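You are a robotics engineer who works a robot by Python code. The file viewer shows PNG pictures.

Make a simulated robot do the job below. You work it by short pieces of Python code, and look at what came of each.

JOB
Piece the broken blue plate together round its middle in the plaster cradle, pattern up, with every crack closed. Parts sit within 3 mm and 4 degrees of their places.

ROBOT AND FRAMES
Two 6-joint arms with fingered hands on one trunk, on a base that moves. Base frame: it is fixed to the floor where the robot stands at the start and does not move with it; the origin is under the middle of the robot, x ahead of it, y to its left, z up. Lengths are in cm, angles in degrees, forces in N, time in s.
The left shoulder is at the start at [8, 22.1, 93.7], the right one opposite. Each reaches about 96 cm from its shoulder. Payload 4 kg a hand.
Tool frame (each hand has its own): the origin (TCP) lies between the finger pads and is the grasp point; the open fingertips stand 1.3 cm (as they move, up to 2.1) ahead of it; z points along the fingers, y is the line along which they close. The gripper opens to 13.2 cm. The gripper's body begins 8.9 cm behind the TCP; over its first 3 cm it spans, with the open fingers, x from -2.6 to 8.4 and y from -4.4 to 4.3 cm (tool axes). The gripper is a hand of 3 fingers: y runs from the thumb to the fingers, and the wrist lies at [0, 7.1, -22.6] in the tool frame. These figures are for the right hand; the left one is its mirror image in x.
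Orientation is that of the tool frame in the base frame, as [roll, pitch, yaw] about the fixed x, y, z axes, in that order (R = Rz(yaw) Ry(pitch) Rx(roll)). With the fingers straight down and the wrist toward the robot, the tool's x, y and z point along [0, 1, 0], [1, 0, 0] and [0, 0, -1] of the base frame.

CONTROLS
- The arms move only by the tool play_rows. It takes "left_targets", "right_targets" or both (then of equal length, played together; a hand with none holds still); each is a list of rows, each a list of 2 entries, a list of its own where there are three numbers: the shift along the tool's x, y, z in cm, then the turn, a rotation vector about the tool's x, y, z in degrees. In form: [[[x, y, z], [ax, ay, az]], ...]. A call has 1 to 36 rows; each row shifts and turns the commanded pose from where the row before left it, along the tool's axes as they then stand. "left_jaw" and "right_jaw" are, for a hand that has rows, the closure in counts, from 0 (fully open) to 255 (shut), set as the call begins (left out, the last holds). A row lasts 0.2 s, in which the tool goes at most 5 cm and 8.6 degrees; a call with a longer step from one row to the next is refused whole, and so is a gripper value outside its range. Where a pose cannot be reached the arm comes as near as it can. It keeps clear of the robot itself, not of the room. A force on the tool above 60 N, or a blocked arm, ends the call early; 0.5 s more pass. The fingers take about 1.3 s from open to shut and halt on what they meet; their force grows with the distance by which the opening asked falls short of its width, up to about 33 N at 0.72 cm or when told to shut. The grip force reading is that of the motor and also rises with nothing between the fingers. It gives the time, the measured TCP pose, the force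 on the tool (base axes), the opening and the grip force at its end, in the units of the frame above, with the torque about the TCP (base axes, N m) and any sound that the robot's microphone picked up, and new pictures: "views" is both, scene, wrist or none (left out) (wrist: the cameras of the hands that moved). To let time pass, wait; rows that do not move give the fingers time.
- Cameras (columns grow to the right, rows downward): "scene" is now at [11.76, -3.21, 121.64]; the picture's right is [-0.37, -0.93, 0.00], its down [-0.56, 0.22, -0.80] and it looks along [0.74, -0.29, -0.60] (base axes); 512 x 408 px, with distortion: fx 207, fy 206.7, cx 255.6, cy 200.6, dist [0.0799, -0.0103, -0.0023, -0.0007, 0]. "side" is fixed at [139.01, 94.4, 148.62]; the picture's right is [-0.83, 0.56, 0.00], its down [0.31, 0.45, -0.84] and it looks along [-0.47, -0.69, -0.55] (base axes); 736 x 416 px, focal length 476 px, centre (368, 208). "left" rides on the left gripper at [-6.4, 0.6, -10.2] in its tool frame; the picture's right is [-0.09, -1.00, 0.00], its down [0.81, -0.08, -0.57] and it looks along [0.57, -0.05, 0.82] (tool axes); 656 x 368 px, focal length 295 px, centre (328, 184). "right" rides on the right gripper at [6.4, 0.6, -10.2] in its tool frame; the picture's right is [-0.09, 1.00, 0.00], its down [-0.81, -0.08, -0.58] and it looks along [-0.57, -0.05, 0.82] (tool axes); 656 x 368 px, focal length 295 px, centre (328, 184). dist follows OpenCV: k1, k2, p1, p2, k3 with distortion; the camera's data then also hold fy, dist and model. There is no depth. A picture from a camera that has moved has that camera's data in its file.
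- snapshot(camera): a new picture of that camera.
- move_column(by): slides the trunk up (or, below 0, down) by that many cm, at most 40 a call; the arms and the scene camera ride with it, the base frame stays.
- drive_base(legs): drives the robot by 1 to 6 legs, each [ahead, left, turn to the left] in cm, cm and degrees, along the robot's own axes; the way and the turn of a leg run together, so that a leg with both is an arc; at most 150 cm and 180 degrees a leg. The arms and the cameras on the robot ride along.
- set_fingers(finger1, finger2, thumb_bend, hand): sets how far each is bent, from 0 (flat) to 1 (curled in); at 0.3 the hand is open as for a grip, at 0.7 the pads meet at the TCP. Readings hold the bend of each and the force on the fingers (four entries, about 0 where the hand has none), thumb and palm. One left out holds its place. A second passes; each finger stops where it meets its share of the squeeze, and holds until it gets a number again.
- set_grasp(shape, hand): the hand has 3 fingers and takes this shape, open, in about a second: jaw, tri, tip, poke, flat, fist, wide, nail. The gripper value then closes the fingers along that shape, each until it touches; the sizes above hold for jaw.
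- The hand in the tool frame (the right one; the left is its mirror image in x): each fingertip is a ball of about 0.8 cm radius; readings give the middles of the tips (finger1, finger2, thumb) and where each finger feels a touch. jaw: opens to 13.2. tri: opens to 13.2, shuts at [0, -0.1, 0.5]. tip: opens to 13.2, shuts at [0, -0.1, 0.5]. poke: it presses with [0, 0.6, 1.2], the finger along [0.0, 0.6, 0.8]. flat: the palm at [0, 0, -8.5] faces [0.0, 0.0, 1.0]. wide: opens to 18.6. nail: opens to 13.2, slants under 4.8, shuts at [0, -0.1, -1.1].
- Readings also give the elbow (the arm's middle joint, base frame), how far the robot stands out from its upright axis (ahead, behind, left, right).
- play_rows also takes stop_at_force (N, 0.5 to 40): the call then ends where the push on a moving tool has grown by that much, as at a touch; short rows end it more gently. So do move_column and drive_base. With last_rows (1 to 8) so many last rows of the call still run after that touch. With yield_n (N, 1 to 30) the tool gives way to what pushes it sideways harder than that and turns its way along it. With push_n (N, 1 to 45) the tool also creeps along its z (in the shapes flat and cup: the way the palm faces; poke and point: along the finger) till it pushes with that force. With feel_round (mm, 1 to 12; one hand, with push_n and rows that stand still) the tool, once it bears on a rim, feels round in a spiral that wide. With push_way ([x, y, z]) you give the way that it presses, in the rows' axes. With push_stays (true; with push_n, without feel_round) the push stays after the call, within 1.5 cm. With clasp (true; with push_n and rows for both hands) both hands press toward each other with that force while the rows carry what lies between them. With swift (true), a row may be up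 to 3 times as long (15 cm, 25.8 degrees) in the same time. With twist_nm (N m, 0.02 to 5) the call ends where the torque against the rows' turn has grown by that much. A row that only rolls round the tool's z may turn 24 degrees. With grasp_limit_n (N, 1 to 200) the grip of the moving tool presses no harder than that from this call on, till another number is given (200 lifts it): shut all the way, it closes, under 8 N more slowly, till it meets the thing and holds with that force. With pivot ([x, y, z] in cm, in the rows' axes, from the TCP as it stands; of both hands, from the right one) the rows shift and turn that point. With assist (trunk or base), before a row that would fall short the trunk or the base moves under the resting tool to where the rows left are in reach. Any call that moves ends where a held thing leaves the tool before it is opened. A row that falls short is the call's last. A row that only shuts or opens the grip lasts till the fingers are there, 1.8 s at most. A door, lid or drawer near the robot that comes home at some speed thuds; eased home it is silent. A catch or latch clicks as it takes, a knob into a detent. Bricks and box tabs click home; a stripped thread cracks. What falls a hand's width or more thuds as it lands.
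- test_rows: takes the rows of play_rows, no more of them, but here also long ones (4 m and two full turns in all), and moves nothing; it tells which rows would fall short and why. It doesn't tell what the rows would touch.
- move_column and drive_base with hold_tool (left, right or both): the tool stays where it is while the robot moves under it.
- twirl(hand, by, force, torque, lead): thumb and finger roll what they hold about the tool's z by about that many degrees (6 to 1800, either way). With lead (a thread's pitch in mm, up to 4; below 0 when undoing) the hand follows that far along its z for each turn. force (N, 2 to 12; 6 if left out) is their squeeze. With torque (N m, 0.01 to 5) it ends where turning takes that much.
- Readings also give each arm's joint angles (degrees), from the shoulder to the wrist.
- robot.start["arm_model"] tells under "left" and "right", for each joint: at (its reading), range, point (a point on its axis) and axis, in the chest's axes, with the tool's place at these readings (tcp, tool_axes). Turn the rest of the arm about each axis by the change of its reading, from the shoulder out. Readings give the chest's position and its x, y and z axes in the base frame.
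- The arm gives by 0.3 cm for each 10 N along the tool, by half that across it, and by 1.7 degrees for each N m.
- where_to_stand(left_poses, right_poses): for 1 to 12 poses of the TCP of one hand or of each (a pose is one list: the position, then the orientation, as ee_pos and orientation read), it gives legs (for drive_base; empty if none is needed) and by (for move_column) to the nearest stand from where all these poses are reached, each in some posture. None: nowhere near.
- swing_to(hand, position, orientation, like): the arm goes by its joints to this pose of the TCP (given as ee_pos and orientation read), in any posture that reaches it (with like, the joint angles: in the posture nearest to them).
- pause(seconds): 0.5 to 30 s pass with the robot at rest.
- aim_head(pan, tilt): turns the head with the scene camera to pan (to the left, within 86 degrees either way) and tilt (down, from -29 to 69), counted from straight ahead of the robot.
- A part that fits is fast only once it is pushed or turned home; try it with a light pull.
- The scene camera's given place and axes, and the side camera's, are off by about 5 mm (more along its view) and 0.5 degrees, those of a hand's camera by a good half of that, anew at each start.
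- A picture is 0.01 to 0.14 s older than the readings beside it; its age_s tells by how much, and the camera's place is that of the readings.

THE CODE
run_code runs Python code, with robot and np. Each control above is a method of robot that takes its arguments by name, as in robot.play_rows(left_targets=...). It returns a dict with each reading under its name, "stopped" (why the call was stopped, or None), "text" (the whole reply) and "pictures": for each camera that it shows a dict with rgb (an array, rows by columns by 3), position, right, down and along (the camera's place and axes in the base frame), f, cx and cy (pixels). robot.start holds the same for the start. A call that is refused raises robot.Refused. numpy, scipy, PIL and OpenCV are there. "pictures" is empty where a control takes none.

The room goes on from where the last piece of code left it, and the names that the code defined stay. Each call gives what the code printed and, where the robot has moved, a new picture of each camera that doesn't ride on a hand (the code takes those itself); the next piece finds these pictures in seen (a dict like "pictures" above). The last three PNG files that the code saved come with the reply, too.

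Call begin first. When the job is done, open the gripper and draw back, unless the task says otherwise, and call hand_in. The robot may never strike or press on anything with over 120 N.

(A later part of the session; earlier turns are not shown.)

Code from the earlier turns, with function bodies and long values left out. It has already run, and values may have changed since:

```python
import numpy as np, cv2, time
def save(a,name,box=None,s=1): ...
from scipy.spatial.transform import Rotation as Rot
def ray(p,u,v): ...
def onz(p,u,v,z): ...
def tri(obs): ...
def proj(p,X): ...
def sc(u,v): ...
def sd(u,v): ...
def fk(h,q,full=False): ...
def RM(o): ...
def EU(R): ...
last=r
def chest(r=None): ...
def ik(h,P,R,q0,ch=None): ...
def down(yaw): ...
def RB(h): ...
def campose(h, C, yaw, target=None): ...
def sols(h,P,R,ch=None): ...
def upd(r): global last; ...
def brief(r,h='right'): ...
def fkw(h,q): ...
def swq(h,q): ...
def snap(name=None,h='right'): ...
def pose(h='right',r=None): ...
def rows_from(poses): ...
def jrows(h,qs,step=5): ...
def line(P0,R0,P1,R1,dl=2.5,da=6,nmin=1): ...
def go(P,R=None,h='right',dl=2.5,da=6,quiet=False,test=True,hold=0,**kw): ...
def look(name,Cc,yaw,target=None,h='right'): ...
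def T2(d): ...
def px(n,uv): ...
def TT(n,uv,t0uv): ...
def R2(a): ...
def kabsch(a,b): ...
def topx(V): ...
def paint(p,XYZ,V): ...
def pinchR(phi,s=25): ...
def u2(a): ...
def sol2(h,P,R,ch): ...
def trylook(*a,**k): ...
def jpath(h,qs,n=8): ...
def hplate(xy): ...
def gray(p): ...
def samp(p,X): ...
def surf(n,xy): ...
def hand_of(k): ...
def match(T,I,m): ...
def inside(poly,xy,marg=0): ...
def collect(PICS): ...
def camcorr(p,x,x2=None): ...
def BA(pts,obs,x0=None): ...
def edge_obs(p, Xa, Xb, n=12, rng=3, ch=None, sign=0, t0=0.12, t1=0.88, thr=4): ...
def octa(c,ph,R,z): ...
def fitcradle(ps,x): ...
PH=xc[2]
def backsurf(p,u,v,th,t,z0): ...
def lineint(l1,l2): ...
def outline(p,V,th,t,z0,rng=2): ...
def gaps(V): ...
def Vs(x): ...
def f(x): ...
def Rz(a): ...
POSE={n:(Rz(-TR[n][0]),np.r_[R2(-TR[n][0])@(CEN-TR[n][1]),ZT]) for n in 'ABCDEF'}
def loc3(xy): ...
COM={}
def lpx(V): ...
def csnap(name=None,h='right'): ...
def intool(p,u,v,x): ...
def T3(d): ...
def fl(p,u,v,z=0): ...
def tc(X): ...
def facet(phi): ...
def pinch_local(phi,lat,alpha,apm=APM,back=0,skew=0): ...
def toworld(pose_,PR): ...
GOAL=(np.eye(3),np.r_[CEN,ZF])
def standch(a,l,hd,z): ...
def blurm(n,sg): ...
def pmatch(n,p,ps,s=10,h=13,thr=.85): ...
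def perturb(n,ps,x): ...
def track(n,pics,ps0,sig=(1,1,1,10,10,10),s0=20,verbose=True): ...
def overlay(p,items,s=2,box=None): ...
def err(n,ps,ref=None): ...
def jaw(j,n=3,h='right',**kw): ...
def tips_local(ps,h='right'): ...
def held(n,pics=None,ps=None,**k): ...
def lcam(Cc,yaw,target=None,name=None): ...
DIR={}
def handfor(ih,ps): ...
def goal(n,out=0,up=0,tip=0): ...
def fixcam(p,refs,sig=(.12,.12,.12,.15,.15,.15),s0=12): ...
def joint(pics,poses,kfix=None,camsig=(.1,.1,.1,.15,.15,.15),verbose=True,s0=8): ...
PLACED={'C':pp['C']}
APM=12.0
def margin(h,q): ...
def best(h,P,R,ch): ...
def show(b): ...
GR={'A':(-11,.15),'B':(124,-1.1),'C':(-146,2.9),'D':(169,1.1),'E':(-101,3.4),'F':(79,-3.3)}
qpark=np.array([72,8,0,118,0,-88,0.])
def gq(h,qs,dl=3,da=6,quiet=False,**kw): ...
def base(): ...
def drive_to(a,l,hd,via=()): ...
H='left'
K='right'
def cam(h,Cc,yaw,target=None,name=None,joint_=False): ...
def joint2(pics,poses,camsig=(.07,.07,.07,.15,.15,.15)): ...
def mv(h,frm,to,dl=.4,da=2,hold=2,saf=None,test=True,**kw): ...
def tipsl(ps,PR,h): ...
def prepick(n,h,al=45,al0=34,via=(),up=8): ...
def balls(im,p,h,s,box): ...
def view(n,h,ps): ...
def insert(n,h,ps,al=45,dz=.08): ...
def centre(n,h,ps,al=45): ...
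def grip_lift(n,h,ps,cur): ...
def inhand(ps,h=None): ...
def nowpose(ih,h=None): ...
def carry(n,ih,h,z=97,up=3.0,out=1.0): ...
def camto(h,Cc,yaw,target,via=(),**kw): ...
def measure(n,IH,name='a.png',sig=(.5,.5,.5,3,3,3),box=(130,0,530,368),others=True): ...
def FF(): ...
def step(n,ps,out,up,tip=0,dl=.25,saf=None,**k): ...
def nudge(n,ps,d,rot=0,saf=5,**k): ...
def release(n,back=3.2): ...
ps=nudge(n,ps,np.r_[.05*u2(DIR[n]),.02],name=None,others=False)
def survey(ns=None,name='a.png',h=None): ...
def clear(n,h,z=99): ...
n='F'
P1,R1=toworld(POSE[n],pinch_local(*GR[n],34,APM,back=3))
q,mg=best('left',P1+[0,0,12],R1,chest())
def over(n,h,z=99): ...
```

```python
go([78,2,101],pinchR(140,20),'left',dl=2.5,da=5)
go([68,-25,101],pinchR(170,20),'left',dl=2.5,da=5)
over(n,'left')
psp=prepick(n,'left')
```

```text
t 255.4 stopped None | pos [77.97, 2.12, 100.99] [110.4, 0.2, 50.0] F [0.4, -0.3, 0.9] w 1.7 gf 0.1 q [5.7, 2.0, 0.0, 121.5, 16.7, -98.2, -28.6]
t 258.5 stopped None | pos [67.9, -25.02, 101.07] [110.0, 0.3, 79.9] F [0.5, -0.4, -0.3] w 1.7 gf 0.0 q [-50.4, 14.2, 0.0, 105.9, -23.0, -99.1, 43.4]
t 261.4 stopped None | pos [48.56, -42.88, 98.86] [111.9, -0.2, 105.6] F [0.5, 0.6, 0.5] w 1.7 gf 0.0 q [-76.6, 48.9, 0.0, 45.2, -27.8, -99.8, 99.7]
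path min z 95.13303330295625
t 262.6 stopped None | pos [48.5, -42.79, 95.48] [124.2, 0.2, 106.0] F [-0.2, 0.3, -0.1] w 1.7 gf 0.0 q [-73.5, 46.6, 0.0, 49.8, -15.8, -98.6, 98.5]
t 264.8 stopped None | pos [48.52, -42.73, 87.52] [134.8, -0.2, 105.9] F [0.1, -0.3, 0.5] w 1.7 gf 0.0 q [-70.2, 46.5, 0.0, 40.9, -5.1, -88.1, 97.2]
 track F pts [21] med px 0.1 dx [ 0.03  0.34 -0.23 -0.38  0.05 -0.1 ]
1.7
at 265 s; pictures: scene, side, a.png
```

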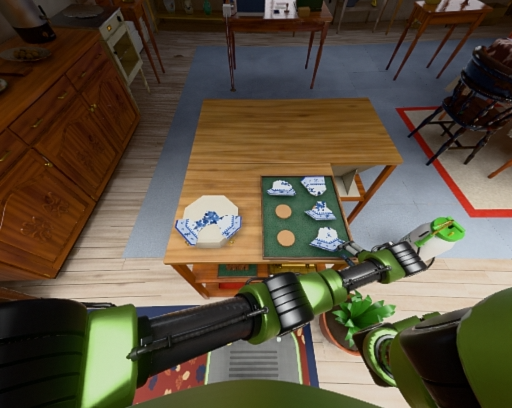

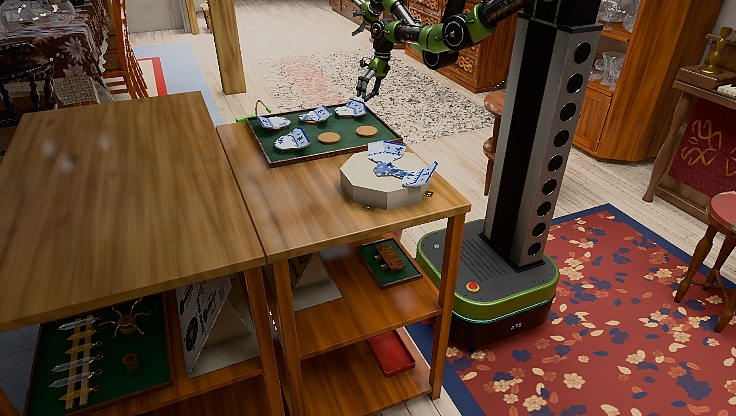

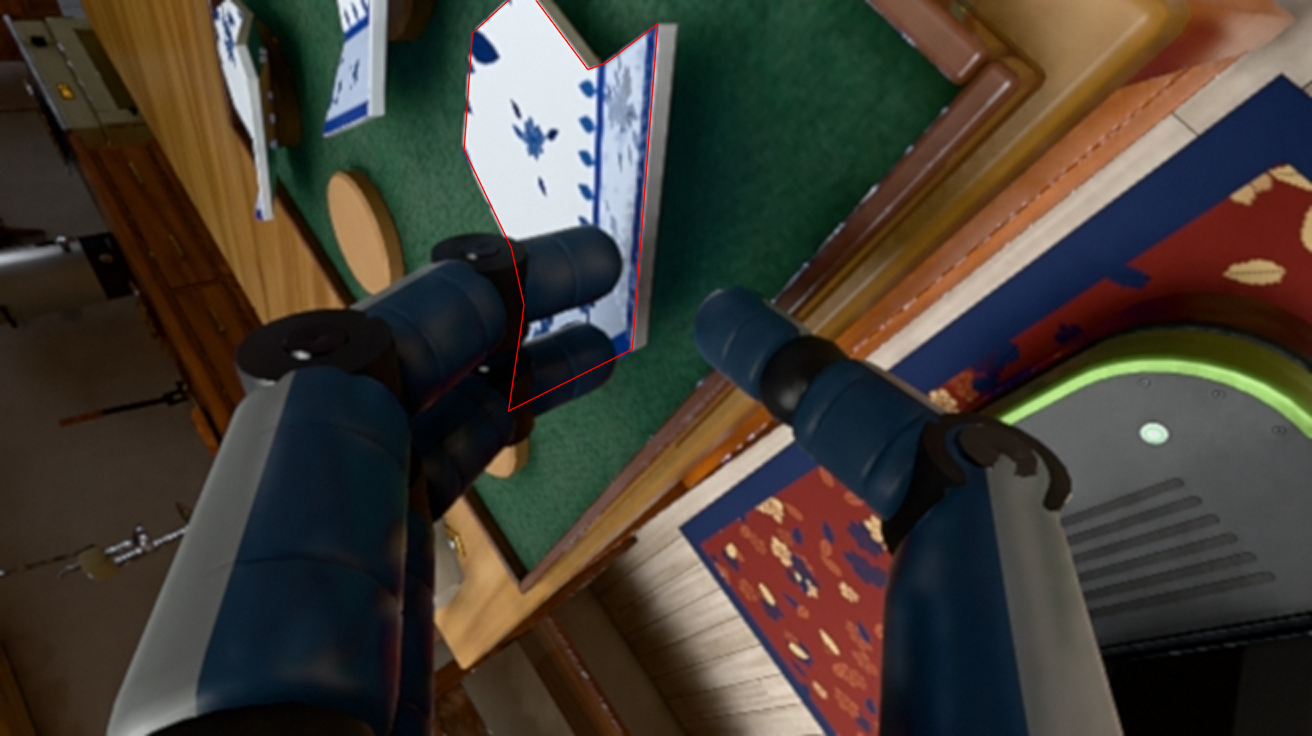

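```python
cur=insert(n,'left',psp,dz=.25)
psp,cur=centre(n,'left',psp)
```

```text
mv [48.87, -42.63, 87.06] F [0.01, 0.25, -0.12] fing [0.1, 0.0, 0.0, 0.0, 0.0, 0.0] None
 tips ap [13.21 13.15 15.62] off [ 1.78  1.66 -1.35]
 mv [49.96, -42.18, 86.57] F [-0.29, 0.06, -0.13] fing [0.1, 0.0, 0.1, 0.0, 0.0, 0.1] None
 tips ap [12.04 11.97 14.45] off [ 1.87  1.75 -1.26]
 mv [51.11, -41.87, 85.99] F [-0.04, 0.4, -0.21] fing [0.1, 0.1, 0.0, 0.0, 0.0, 0.0] None
 tips ap [10.84 10.78 13.26] off [ 1.88  1.76 -1.24]
 track F pts [16] med px 0.09 dx [ 0.01 -0.08  0.05 -0.08 -0.13  0.04]
 tips ap [10.82 10.79 13.24] off [ 1.85  1.72 -1.27]
 centre by [ 0.03  0.04 -0.21]
 mv [51.16, -41.76, 85.79] F [-0.33, -0.08, 0.85] fing [0.1, 0.1, 0.1, 0.1, 0.9, 0.0] None
at 270 s; pictures: scene, side, a.png
```

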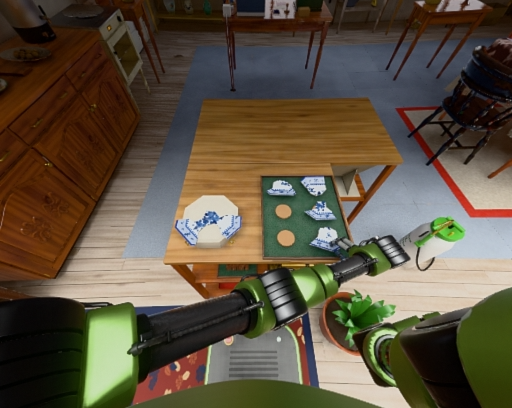

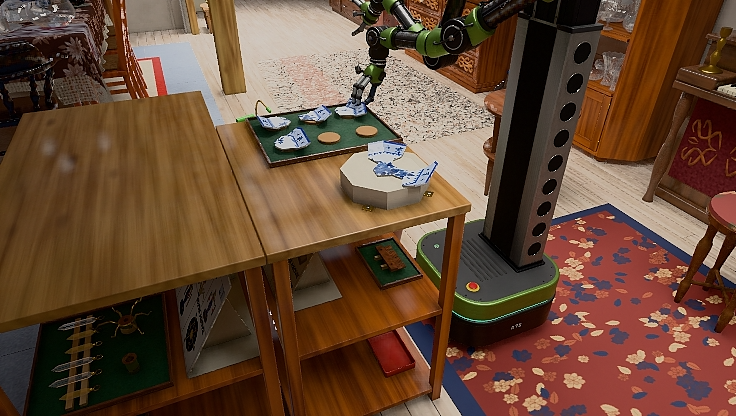

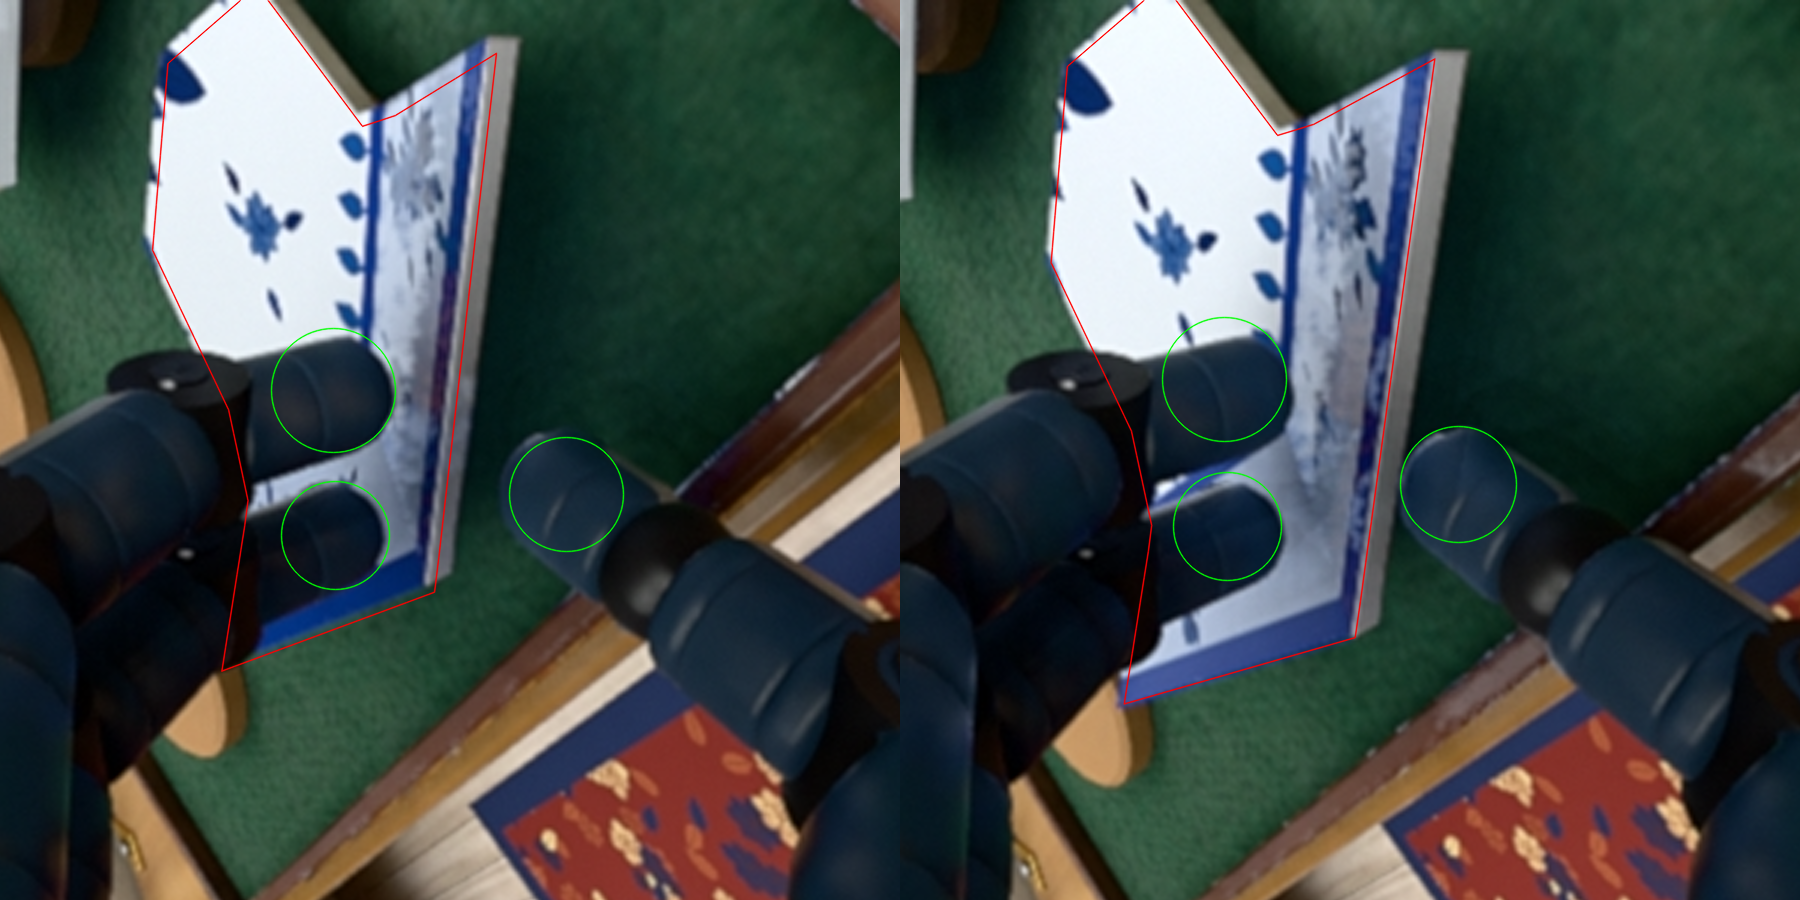

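```python
cur=mv('left',cur,(cur[0]+[0,0,.1],cur[1]),dl=.2)
IH=grip_lift(n,'left',psp,cur)
```

```text
mv [51.16, -41.76, 85.81] F [0.03, 0.29, -0.23] fing [0.0, 0.0, 0.0, 0.1, 0.1, 0.0] None
jaw 255 0.0 7.4 [[-1.19, 0.94, 0.64], [1.2, 1.01, 0.62], [0.01, -1.03, 0.47]] [3.3, 4.2, 0.0, 0.1, 7.5, 0.1] [-0.4, -0.2, 0.3] None
[[-1.09, 0.42, 0.75], [1.38, 0.5, 1.03], [-0.05, -0.34, 0.3]]
Traceback (most recent call last):
  File "code66", line 3, in <module>
    IH=grip_lift(n,'left',psp,cur)
  File "code56", line 9, in grip_lift
    ff=last[h+'_finger forces'];assert ff[4]>3 and ff[0]>1 and ff[1]>1 and last[h+'_grip_width']>.08,ff
                                       ^^^^^^^^^^^^^^^^^^^^^^^^^^^^^^^^^^^^^^^^^^^^^^^^^^^^^^^^^^^^^
AssertionError: [3.3, 4.2, 0.0, 0.1, 7.5, 0.1]
at 273 s; pictures: scene, side
```

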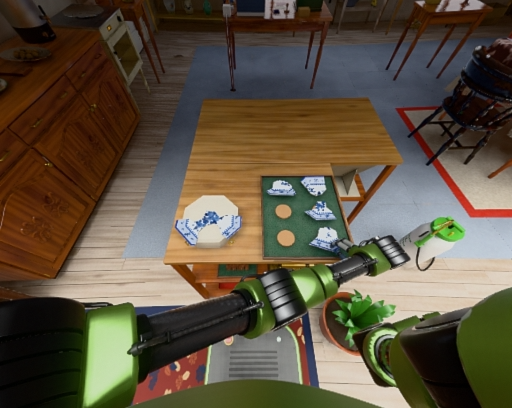

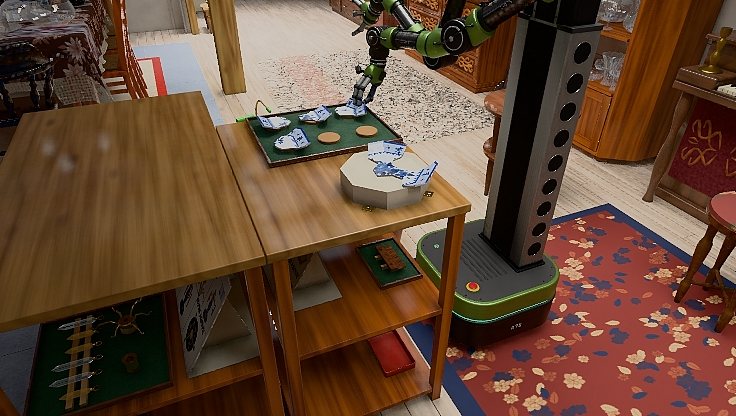

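```python
p=csnap(None,'left');ps=track(n,[p],psp,sig=(.25,.25,.25,1,1,1),s0=10);tipsl(ps,pose('left'),'left')
P,R=pose('left');T=np.array(last['left_fingertips'])@R.T+P;L=(T-ps[1])@ps[0];print('lat',L[:,:2]@u2(PH+67.5+90))
save(view(n,'left',ps),'a.png')
```

```text
track F pts [17] med px 0.13 dx [ 0.06  0.02  0.02 -0.57  0.13 -0.39]
 tips ap [11.21 11.23 12.73] off [ 0.98  1.05 -0.83]
lat [-2.29 -4.68 -3.49]
at 273 s; pictures: a.png
```

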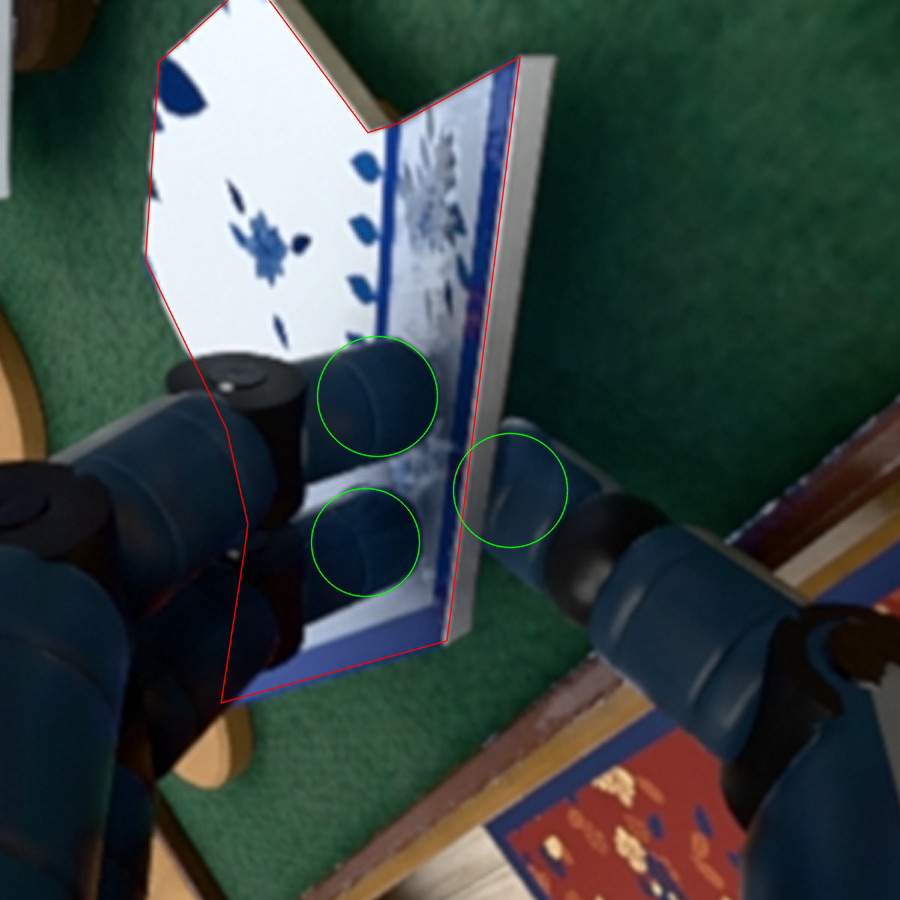

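```python
GR['F']=(79,-3.05)
jaw(230,h='left')
cur=pose('left');P,R=toworld(ps,pinch_local(*GR[n],45,APM));cur=mv('left',cur,(P+[0,0,.17],R),dl=.2,saf=3);psp=ps
def grip_lift(n,h,ps,cur):
    jaw(255,n=6,h=h,grasp_limit_n=7);print(last.get(h+'_touch'));a=view(n,h,ps)
    ff=last[h+'_finger forces'];T=np.array(last[h+'_fingertips']);assert ff[4]>3 and ff[0]>1 and ff[1]>1 and T[:2,1].mean()-T[2,1]>1.7,ff
    P,R=toworld(ps,pinch_local(*GR[n],36,APM));cur=mv(h,cur,(P+[0,0,1.1],R),dl=.3,grasp_limit_n=10)
    P,R=toworld(ps,pinch_local(*GR[n],25,APM));cur=mv(h,cur,(P+[0,0,2.4],R),dl=.3,grasp_limit_n=16)
    P,R=toworld(ps,pinch_local(*GR[n],19,APM));cur=mv(h,cur,(P+[0,0,4],R),dl=.4,hold=3)
    ps2=(ps[0],ps[1]+[0,0,3.95]);print(last.get(h+'_touch'),last[h+'_grip_width'])
    save(np.hstack([a,view(n,h,ps2)]),'a.png');return inhand(ps2,h)
IH=grip_lift(n,'left',psp,cur)
```

```text
jaw 230 1.28 0.1 [[-1.2, 1.47, 0.48], [1.25, 1.35, 0.4], [-0.02, -1.51, 0.4]] [0.0, 0.0, 0.1, 0.1, 0.0, 0.0] [-0.8, -0.4, -0.7] None
 mv [51.26, -42.03, 85.85] F [-0.04, -0.08, 0.09] fing [0.0, 0.0, 0.0, 0.1, 0.0, 0.0] None
jaw 255 0.23 6.8 [[-1.18, 0.9, 0.53], [1.19, 0.95, 0.52], [-0.06, -0.99, 0.4]] [3.8, 2.8, 0.0, 0.0, 6.8, 0.1] [-0.4, 0.2, 0.2] None
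[[-1.14, 0.28, 0.69], [1.25, 0.32, 0.69], [-0.04, -0.4, 0.16]]
 mv [51.16, -42.36, 86.67] F [0.46, -0.12, -0.29] fing [4.8, 4.0, 0.1, 0.0, 9.3, 0.0] None
 mv [51.23, -42.3, 87.94] F [0.3, -0.05, -1.64] fing [8.0, 7.7, 0.0, 0.0, 16.6, 0.0] None
 mv [51.09, -42.17, 89.25] F [-1.2, 0.1, -1.0] fing [7.9, 7.8, 0.1, 0.1, 16.8, 0.0] None
[[-1.12, 0.31, 0.4], [1.09, 0.33, 0.43], [0.02, -0.2, 0.45]] 0.16
at 283 s; pictures: scene, side, a.png
```

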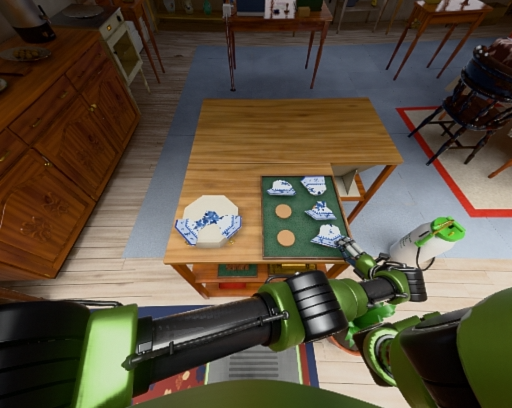

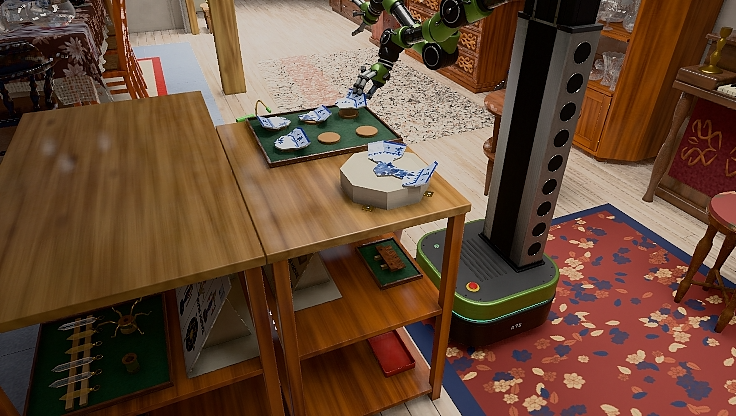

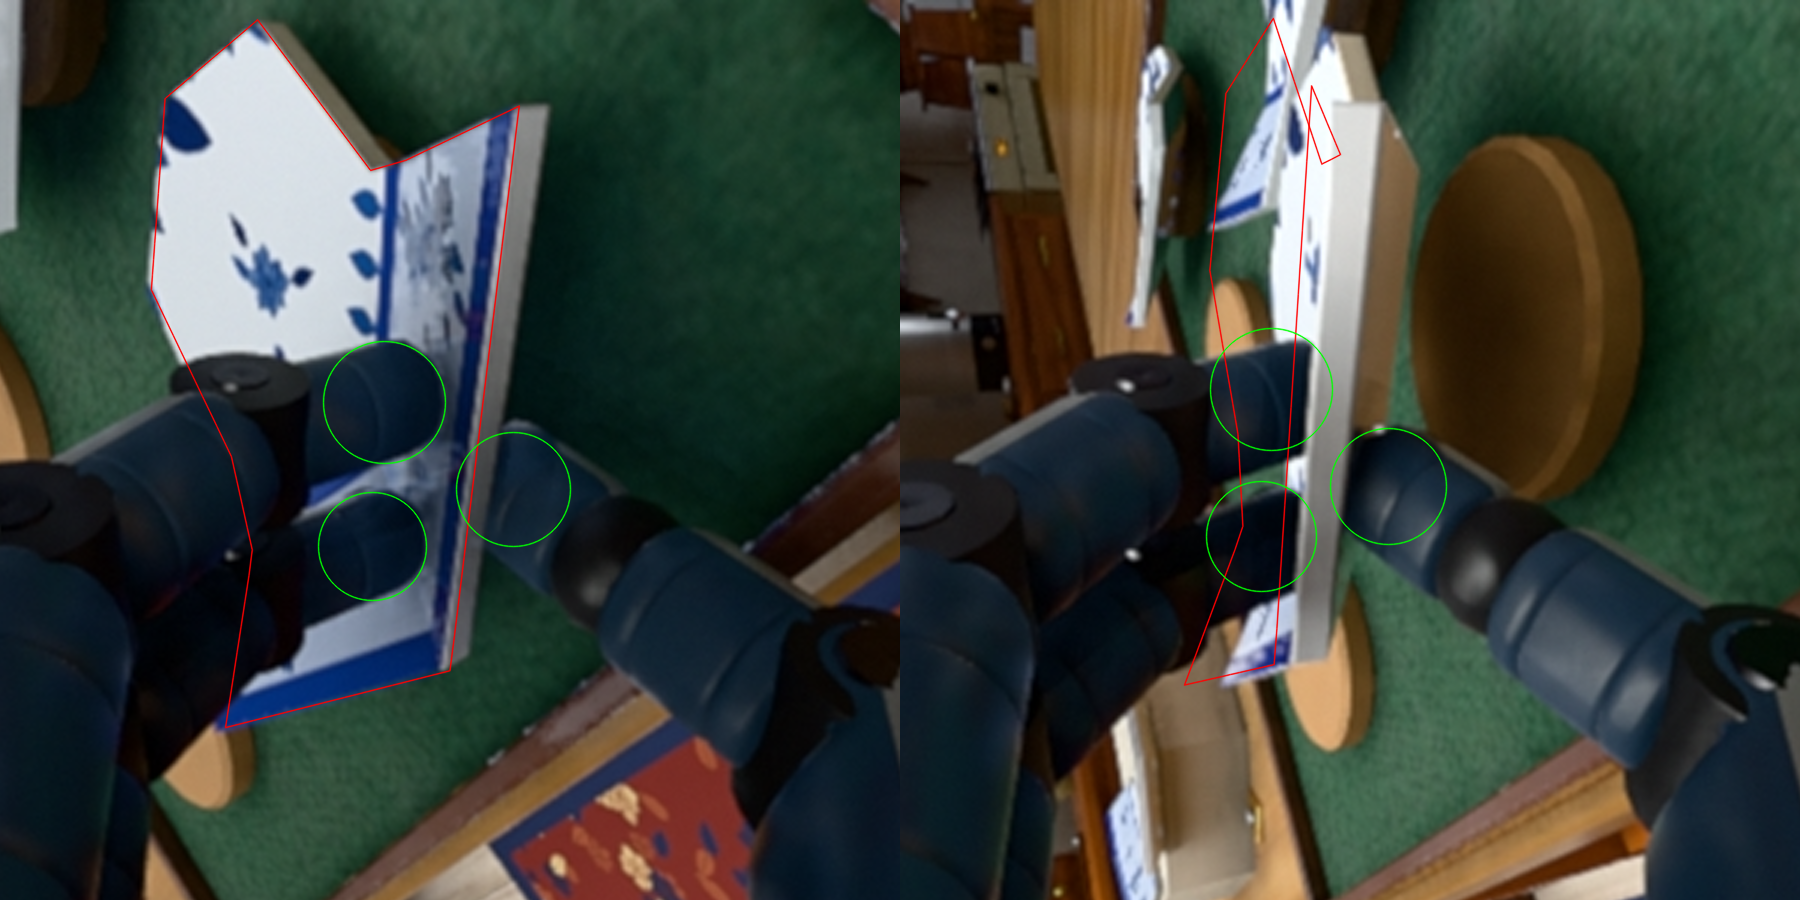

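```python
print(last['text'][:1500]);upd(robot.pause(seconds=1));brief(last,'left');print(last['left_mean force'],cur[0],EU(cur[1]))
```

```text
t: 282.7
left_ee_pos: [51.09, -42.17, 89.25]
left_orientation: [111.0, 1.0, 105.2]
left_contact_force: [-1.2, 0.1, -1.0]
left_moment: [-0.03, 0.08, 0.02]
left_grip_width: 0.16
left_grip_force: 15.8
left_shape: jaw
left_bend: [0.7, 0.7, 0.73]
left_finger forces: [7.9, 7.8, 0.1, 0.1, 16.8, 0.0]
left_fingertips: [[-1.2, 0.9, 0.49], [1.19, 0.95, 0.52], [0.0, -0.79, 0.27]]
left_touch: [[-1.12, 0.31, 0.4], [1.09, 0.33, 0.43], [0.02, -0.2, 0.45]]
left_joint angles: [-74.5, 56.7, 0.0, 12.7, -29.6, -76.1, 109.9]
left_elbow: [30.69, -15.91, 119.06]
left hand out of reach, approached as far as the arm can: row 4 (row 4: the arm is stretched; short by 0.4 cm and 2.0 degrees)
right_ee_pos: [26.89, -85.08, 105.49]
right_orientation: [102.1, -0.2, 6.9]
right_contact_force: [0.1, 1.1, -0.1]
right_moment: [0.0, -0.01, 0.0]
right_grip_width: 13.12
right_grip_force: 0.1
right_shape: jaw
right_bend: [0.3, 0.3, 0.31]
right_finger forces: [0.1, 0.1, 0.0, 0.1, 0.0, 0.1]
right_fingertips: [[1.18, 7.39, 0.47], [-1.27, 7.4, 0.5], [-0.05, -7.51, 0.41]]
right_joint angles: [72.1, 7.5, 0.0, 118.5, 0.0, -88.0, 0.3]
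right_elbow: [20.76, -34.35, 99.82]
left joints allow a turn about the tool's z of: [0.0, -50.0]
trunk travel left (down, up): [-62.0, 22.0]
robot x, y, heading: [15.9, -2.97, -11.0]
stands out: [44.5, 29.0, 31.1, 82.0]
chest position: [16.04, -3.0, 136.97]
chest axes: [[0.982, -0.1887, -0.0013], [0.1887, 0.982, 0.0027], [0.0008, -0.0029, 1.0]]
head pan, tilt: [0.1, 55.0]
t 283.7 stopped None | pos [51.1, -42.18, 89.24] [111.0, 1.0, 105.3] F [0.5, -0.3, -0.8] w 0.16 gf 16.3 q [-74.5, 56.7, 0.0, 12.7, -29.6, -76.1, 109.9]
[0.08, -0.04, -1.09] [ 51.26 -42.01  85.9 ] [135.33   0.98 105.38]
at 284 s; pictures: scene, side
```

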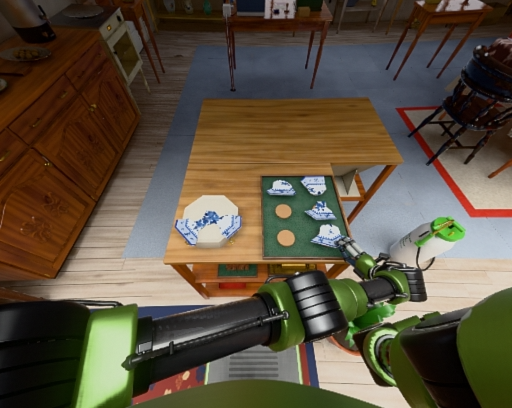

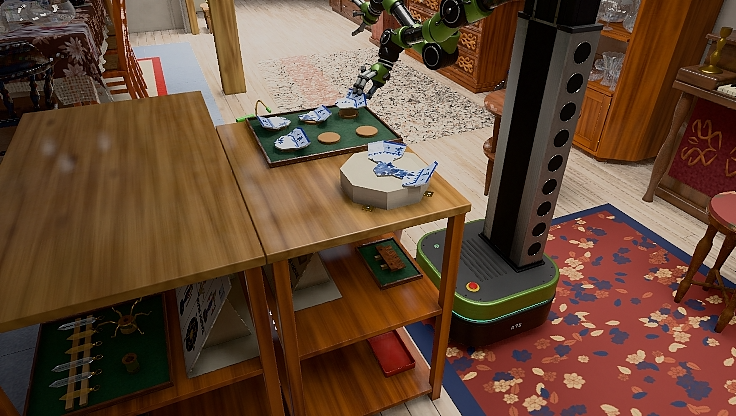

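```python
def nomIH(n,al=19):
    P,R=pinch_local(*GR[n],al,APM);return R.T,-R.T@P
IH=nomIH(n)
P,R=pose('left');go(P+[0,1,9],R,'left',dl=1)
go([68,-25,101],pinchR(170,19),'left',dl=1.5,da=3)
go([79,2,100],pinchR(125,19),'left',dl=1.5,da=3)
carry(n,IH,'left',z=96)
camto('right',(69,2,113),-25,(73,8,87))
ps=measure(n,IH)
```

```text
t 286.3 stopped None | pos [51.07, -41.09, 98.25] [111.0, 1.0, 105.1] F [-0.5, -0.7, -0.3] w 0.11 gf 16.1 q [-74.5, 43.6, 0.0, 53.5, -29.1, -100.2, 96.3]
t 290.0 stopped None | pos [68.0, -25.03, 101.04] [108.8, -0.2, 80.1] F [0.0, 0.0, -1.2] w 0.0 gf 15.7 q [-50.7, 13.9, 0.0, 105.4, -24.4, -98.0, 43.6]
t 294.6 stopped None | pos [79.22, 2.12, 99.79] [108.9, 0.2, 34.7] F [-0.3, -0.4, -0.7] w 0.01 gf 16.4 q [11.6, 7.2, 0.0, 112.2, 25.9, -99.7, -47.0]
t 301.3 stopped None | pos [78.92, 16.73, 90.97] [109.2, -0.2, -10.4] F [0.0, 0.1, -1.2] w 0.08 gf 16.4 q [29.3, 31.2, 0.0, 62.2, 28.1, -107.2, -113.9]
[8.6, 6.8, 0.1, 0.0, 16.6, 0.0]
path min z 101.494577457954
t 313.5 stopped None | pos [71.32, 4.54, 101.44] [-164.6, -34.9, -39.7] F [0.0, 0.1, 0.2] w 13.12 gf 0.1 q [-49.6, 15.5, 0.0, 108.5, -10.1, -62.4, 149.1]
 cam [41] 0.03 [-0.03  0.06  0.01  0.02  0.02  0.05]
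 track F pts [30] med px 0.03 dx [ 0.02  0.15 -0.36  2.39 -0.46 -0.54]
 ERR F [0.72 0.83 2.62] [ 2.09 -0.41 -0.38]
   placed C [-0.03 -0.06  0.03] [ 0.18  0.39 -0.37]
   placed B [-0.01  0.06  0.12] [0.02 0.49 0.17]
at 314 s; pictures: scene, side, a.png
```

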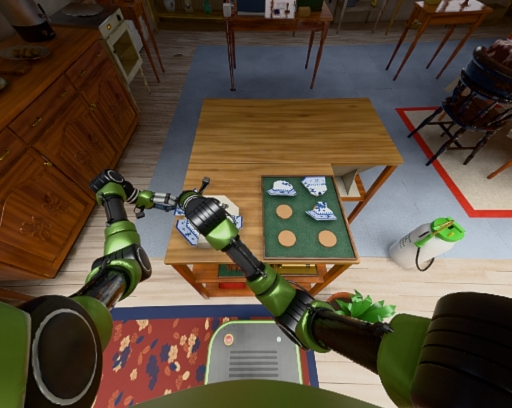

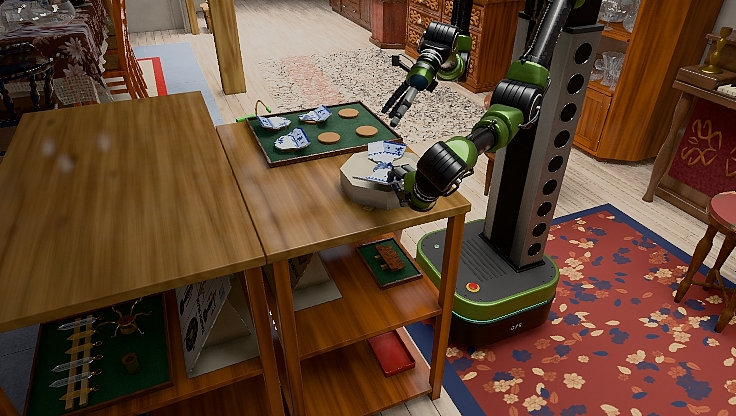

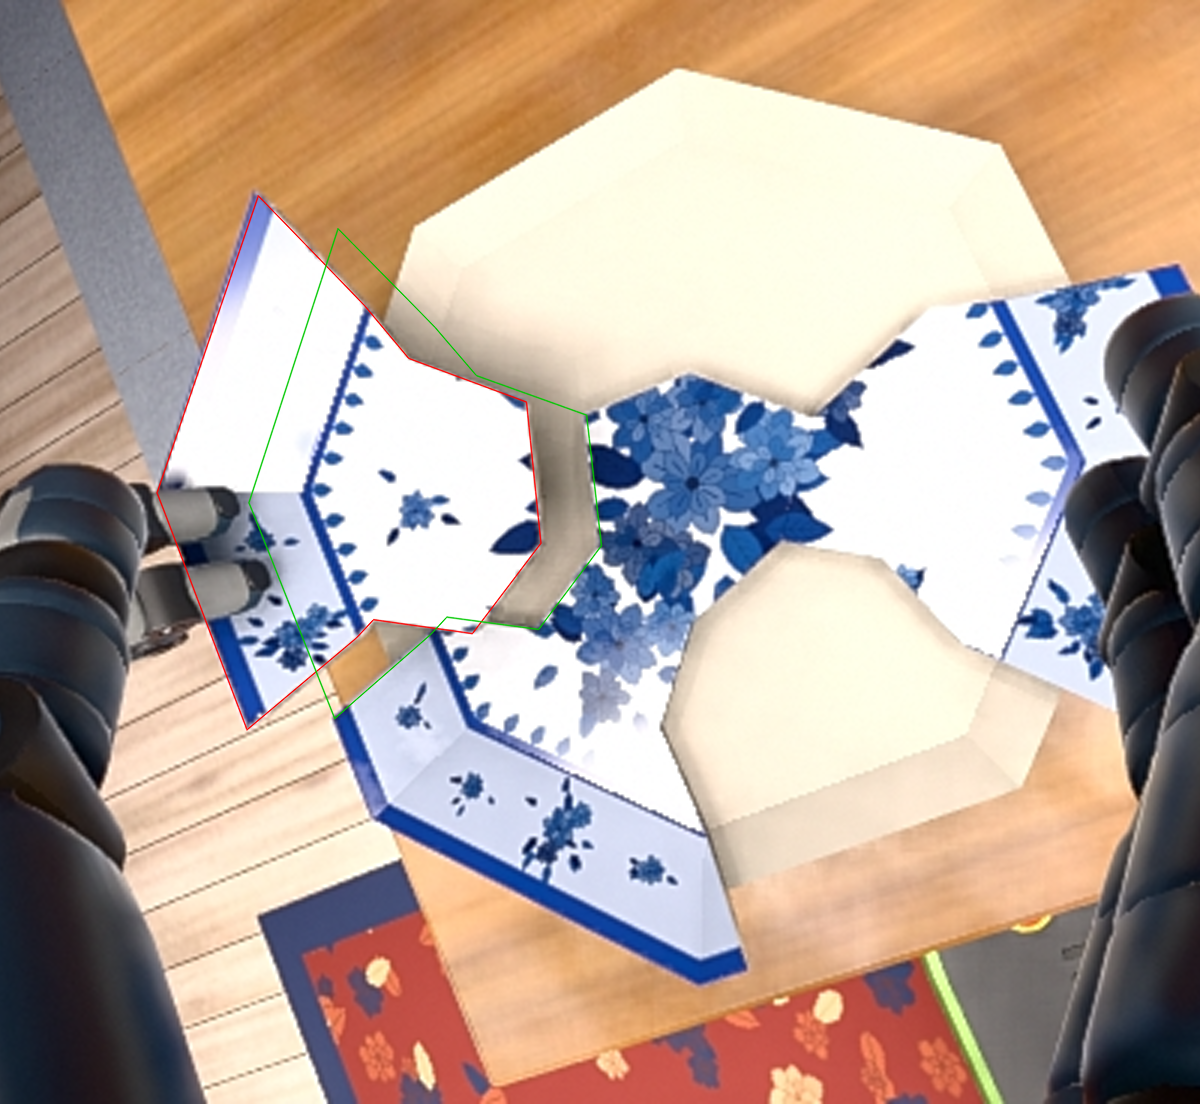

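```python
def goal(n,out=0,up=0,tip=0,side=0):
    d=np.r_[u2(DIR[n]),0];ps=(GOAL[0],GOAL[1]+GOAL[0]@(d*out+np.r_[u2(DIR[n]+90),0]*side)+[0,0,up])
    if tip:
        ax=GOAL[0]@np.cross([0,0,1.],d);c_=ps[1]+GOAL[0]@d*3.3;dR=Rot.from_rotvec(-ax*np.radians(tip)).as_matrix();ps=(dR@ps[0],dR@(ps[1]-c_)+c_)
    return ps
RAD={m:np.degrees(np.arctan2(COM[m][1],COM[m][0])) for m in 'ABCDEF'}
def step(n,ps,out,up,side=0,tip=0,dl=.25,saf=None,**k):
    ih=inhand(ps);g=goal(n,out,up,tip,side);g=(g[0],g[1]+np.r_[.06*u2(RAD[n]),0]);Ph,Rh=handfor(ih,g);kw={'stop_at_force':saf} if saf else {}
    go(Ph,Rh,H,dl=dl,da=1,hold=4,quiet=True,**kw);print('step',out,up,side,'F',FF(),'fing',last[H+'_finger forces'],last['stopped'])
    return measure(n,ih,**k)
ps=step(n,ps,.5,1.0,-.2,dl=.4,others=False,name=None)
ps=step(n,ps,.3,.4,-.15,saf=4,others=False,name=None)
ps=step(n,ps,.1,.2,-.06,saf=4)
```

```text
step 0.5 1.0 -0.2 F [ 0.07  0.08 -1.19] fing [8.5, 7.3, 0.0, 0.0, 16.8, 0.0] None
 cam [41] 0.02 [-0.03  0.07  0.01  0.02  0.02  0.06]
 track F pts [30] med px 0.05 dx [ 0.05 -0.03  0.    0.08  0.18  0.59]
 ERR F [0.56 0.19 1.02] [0.19 0.03 0.61]
step 0.3 0.4 -0.15 F [ 0.16  0.01 -1.27] fing [8.4, 7.4, 0.0, 0.0, 17.0, 0.1] None
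 cam [41] 0.03 [-0.03  0.06  0.01  0.02  0.01  0.04]
 track F pts [30] med px 0.03 dx [ 0.06 -0.01 -0.01 -0.02 -0.01  0.05]
 ERR F [0.39 0.16 0.29] [0.18 0.12 0.06]
step 0.1 0.2 -0.06 F [ 0.09  0.21 -1.12] fing [8.5, 7.2, 0.1, 0.0, 16.8, 0.0] None
 cam [41] 0.03 [-0.03  0.06  0.01  0.02  0.01  0.05]
 track F pts [30] med px 0.04 dx [-0.06 -0.04  0.   -0.   -0.07  0.05]
 ERR F [0.09 0.1  0.22] [-0.15 -0.09 -0.29]
   placed C [-0.03 -0.06  0.03] [ 0.18  0.39 -0.38]
   placed B [-0.01  0.06  0.12] [0.02 0.5  0.17]
at 319 s; pictures: scene, side, a.png
```

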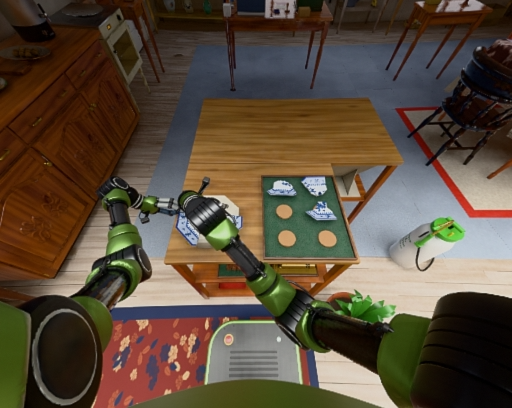

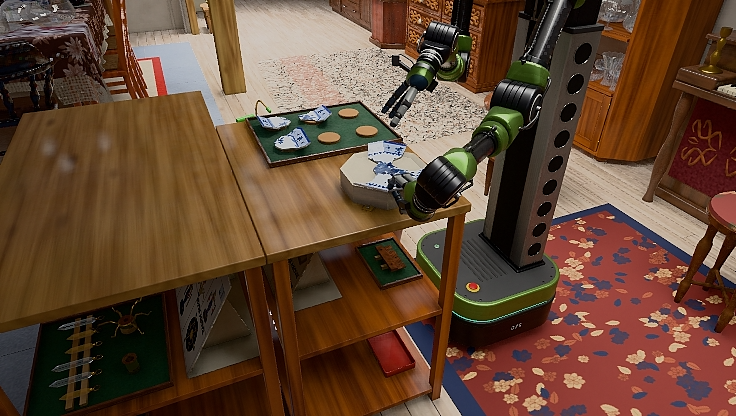

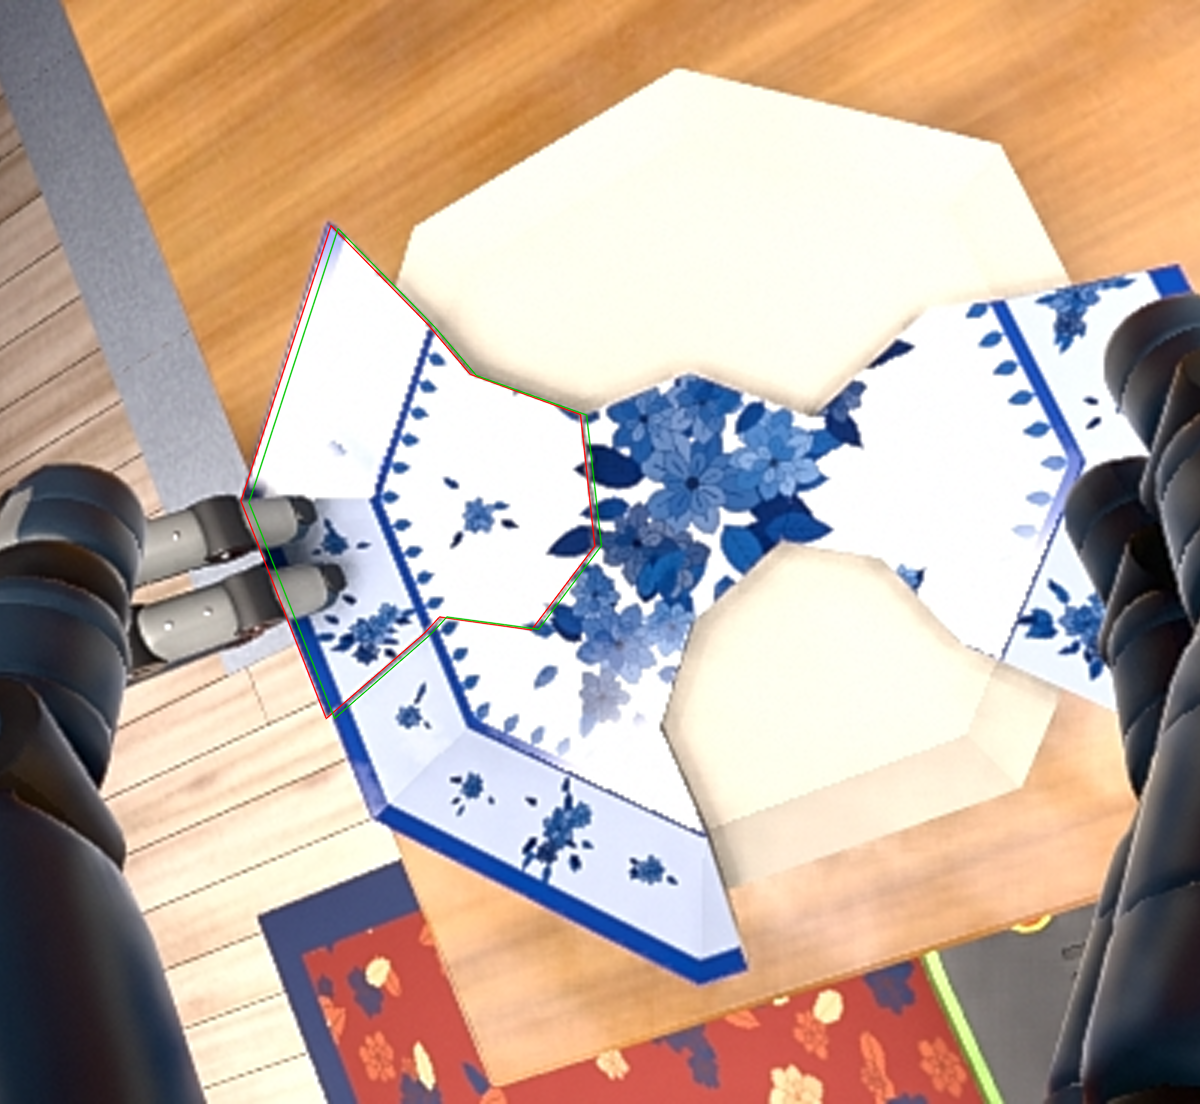

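```python
ps=step(n,ps,-.02,.1,0,saf=4,name=None)
```

```text
step -0.02 0.1 0 F [ 0.82  1.5  -1.27] fing [8.5, 7.3, 0.1, 0.1, 17.4, 0.0] None
 cam [41] 0.03 [-0.03  0.06  0.    0.02  0.02  0.04]
 track F pts [34] med px 0.04 dx [-0.02  0.03 -0.01  0.04 -0.31 -0.38]
 ERR F [0.03 0.08 0.23] [-0.12 -0.4   0.04]
   placed C [-0.03 -0.06  0.02] [ 0.18  0.39 -0.37]
   placed B [-0.03  0.06  0.12] [0.02 0.49 0.26]
at 320 s; pictures: scene, side
```

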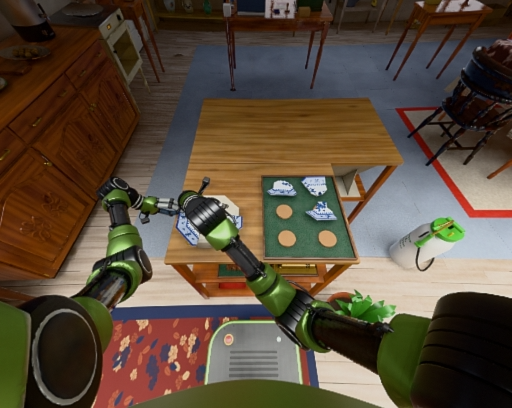

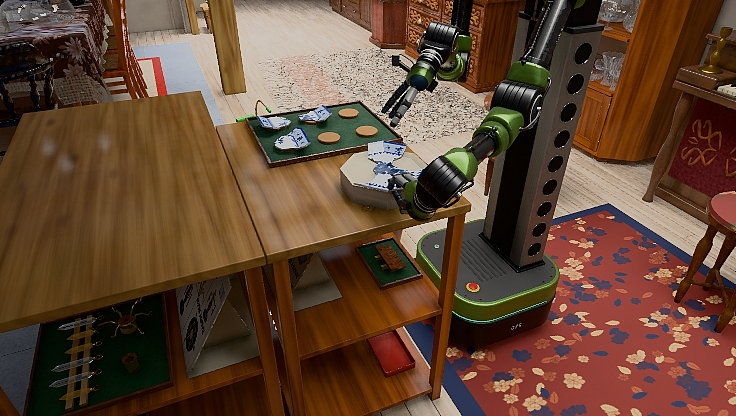

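```python
for i in range(4):
    ps=nudge(n,ps,[0,0,-.09],name=None,others=False)
    if FF()[2]>-.1: break
```

```text
nudge [ 0.    0.   -0.09] 0 F [ 0.52  1.16 -0.87] [8.5, 7.2, 0.0, 0.1, 17.1, 0.0] None
 cam [41] 0.02 [-0.03  0.06  0.01  0.02  0.02  0.05]
 track F pts [34] med px 0.04 dx [ 0.06  0.12  0.2  -0.53  0.23 -0.01]
 ERR F [0.03 0.08 0.17] [-0.65 -0.16  0.03]
nudge [ 0.    0.   -0.09] 0 F [ 1.24  2.39 -0.3 ] [8.5, 7.4, 0.0, 0.0, 17.5, 0.0] None
 cam [41] 0.03 [-0.02  0.06  0.    0.02  0.02  0.05]
 track F pts [30] med px 0.04 dx [-0.03 -0.19 -0.09 -0.48  0.6   0.04]
 ERR F [0.04 0.08 0.08] [-1.12  0.44  0.08]
nudge [ 0.    0.   -0.09] 0 F [ 1.26  2.76 -0.03] [8.8, 7.1, 0.1, 0.1, 16.9, 0.1] None
 cam [41] 0.03 [-0.03  0.06  0.01  0.02  0.02  0.06]
 track F pts [30] med px 0.04 dx [-0.06  0.06 -0.03 -0.06  0.35  0.04]
 ERR F [0.05 0.08 0.05] [-1.06  0.87  0.13]
at 324 s; pictures: scene, side
```

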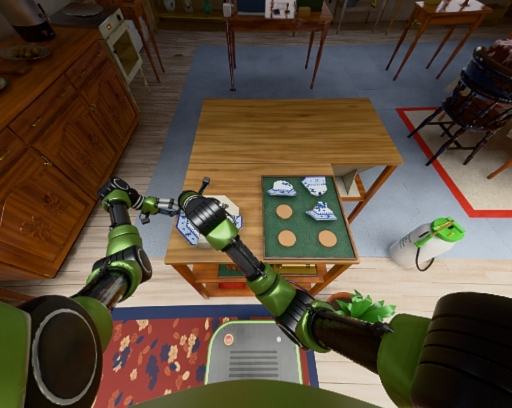

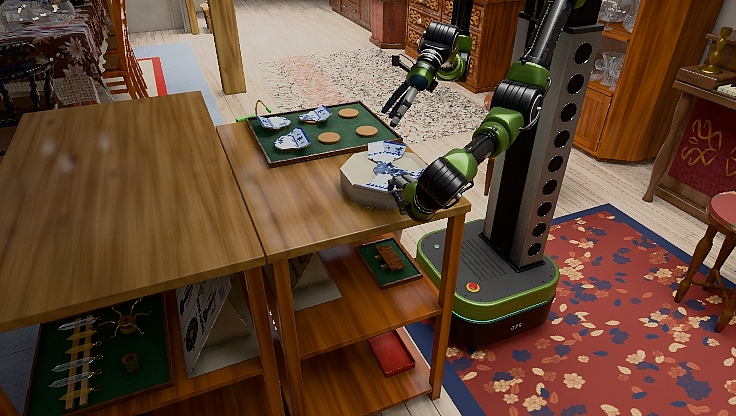

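```python
release(n)
PLACED['F']=ps
def survey(ns=None,name='a.png',h=None,sig=(.4,.4,.2,1.5,1.5,3)):
    q=fixcam(csnap(None,h or K),[('M',GOAL)],sig=(.2,.2,.2,.2,.2,.25),s0=14)
    for m in ns or list(PLACED):
        PLACED[m]=track(m,[q],PLACED.get(m,GOAL),sig=sig,s0=12,verbose=False);e=err(m,PLACED[m]);print('  ',m,'radial',(e[0][:2]@u2(RAD[m])).round(2),'side',(e[0][:2]@u2(RAD[m]+90)).round(2),'z',e[0][2].round(2),'rot',e[1])
    if name: save(overlay(q,[],3,(130,0,530,368)),name)
    return q
survey()
```

```text
jaw 238 0.89 0.0 [[-1.17, 1.15, 0.55], [1.12, 1.26, 0.52], [0.06, -1.32, 0.41]] [0.0, 0.1, 0.1, 0.1, 0.0, 0.0] [-0.4, -0.8, 0.5] None
jaw 226 1.53 0.1 [[-1.21, 1.5, 0.51], [1.17, 1.56, 0.51], [-0.02, -1.69, 0.44]] [0.0, 0.0, 0.0, 0.0, 0.1, 0.0] [0.2, -1.0, 1.5] None
 cam [41] 0.03 [-0.02  0.06  0.    0.02  0.01  0.04]
   C radial 0.07 side 0.01 z 0.03 rot [ 0.58  0.13 -0.37]
   B radial 0.07 side -0.0 z 0.11 rot [0.61 0.84 0.33]
   F radial 0.08 side 0.01 z -0.02 rot [0.87 0.55 0.12]
at 328 s; pictures: scene, side, a.png
```

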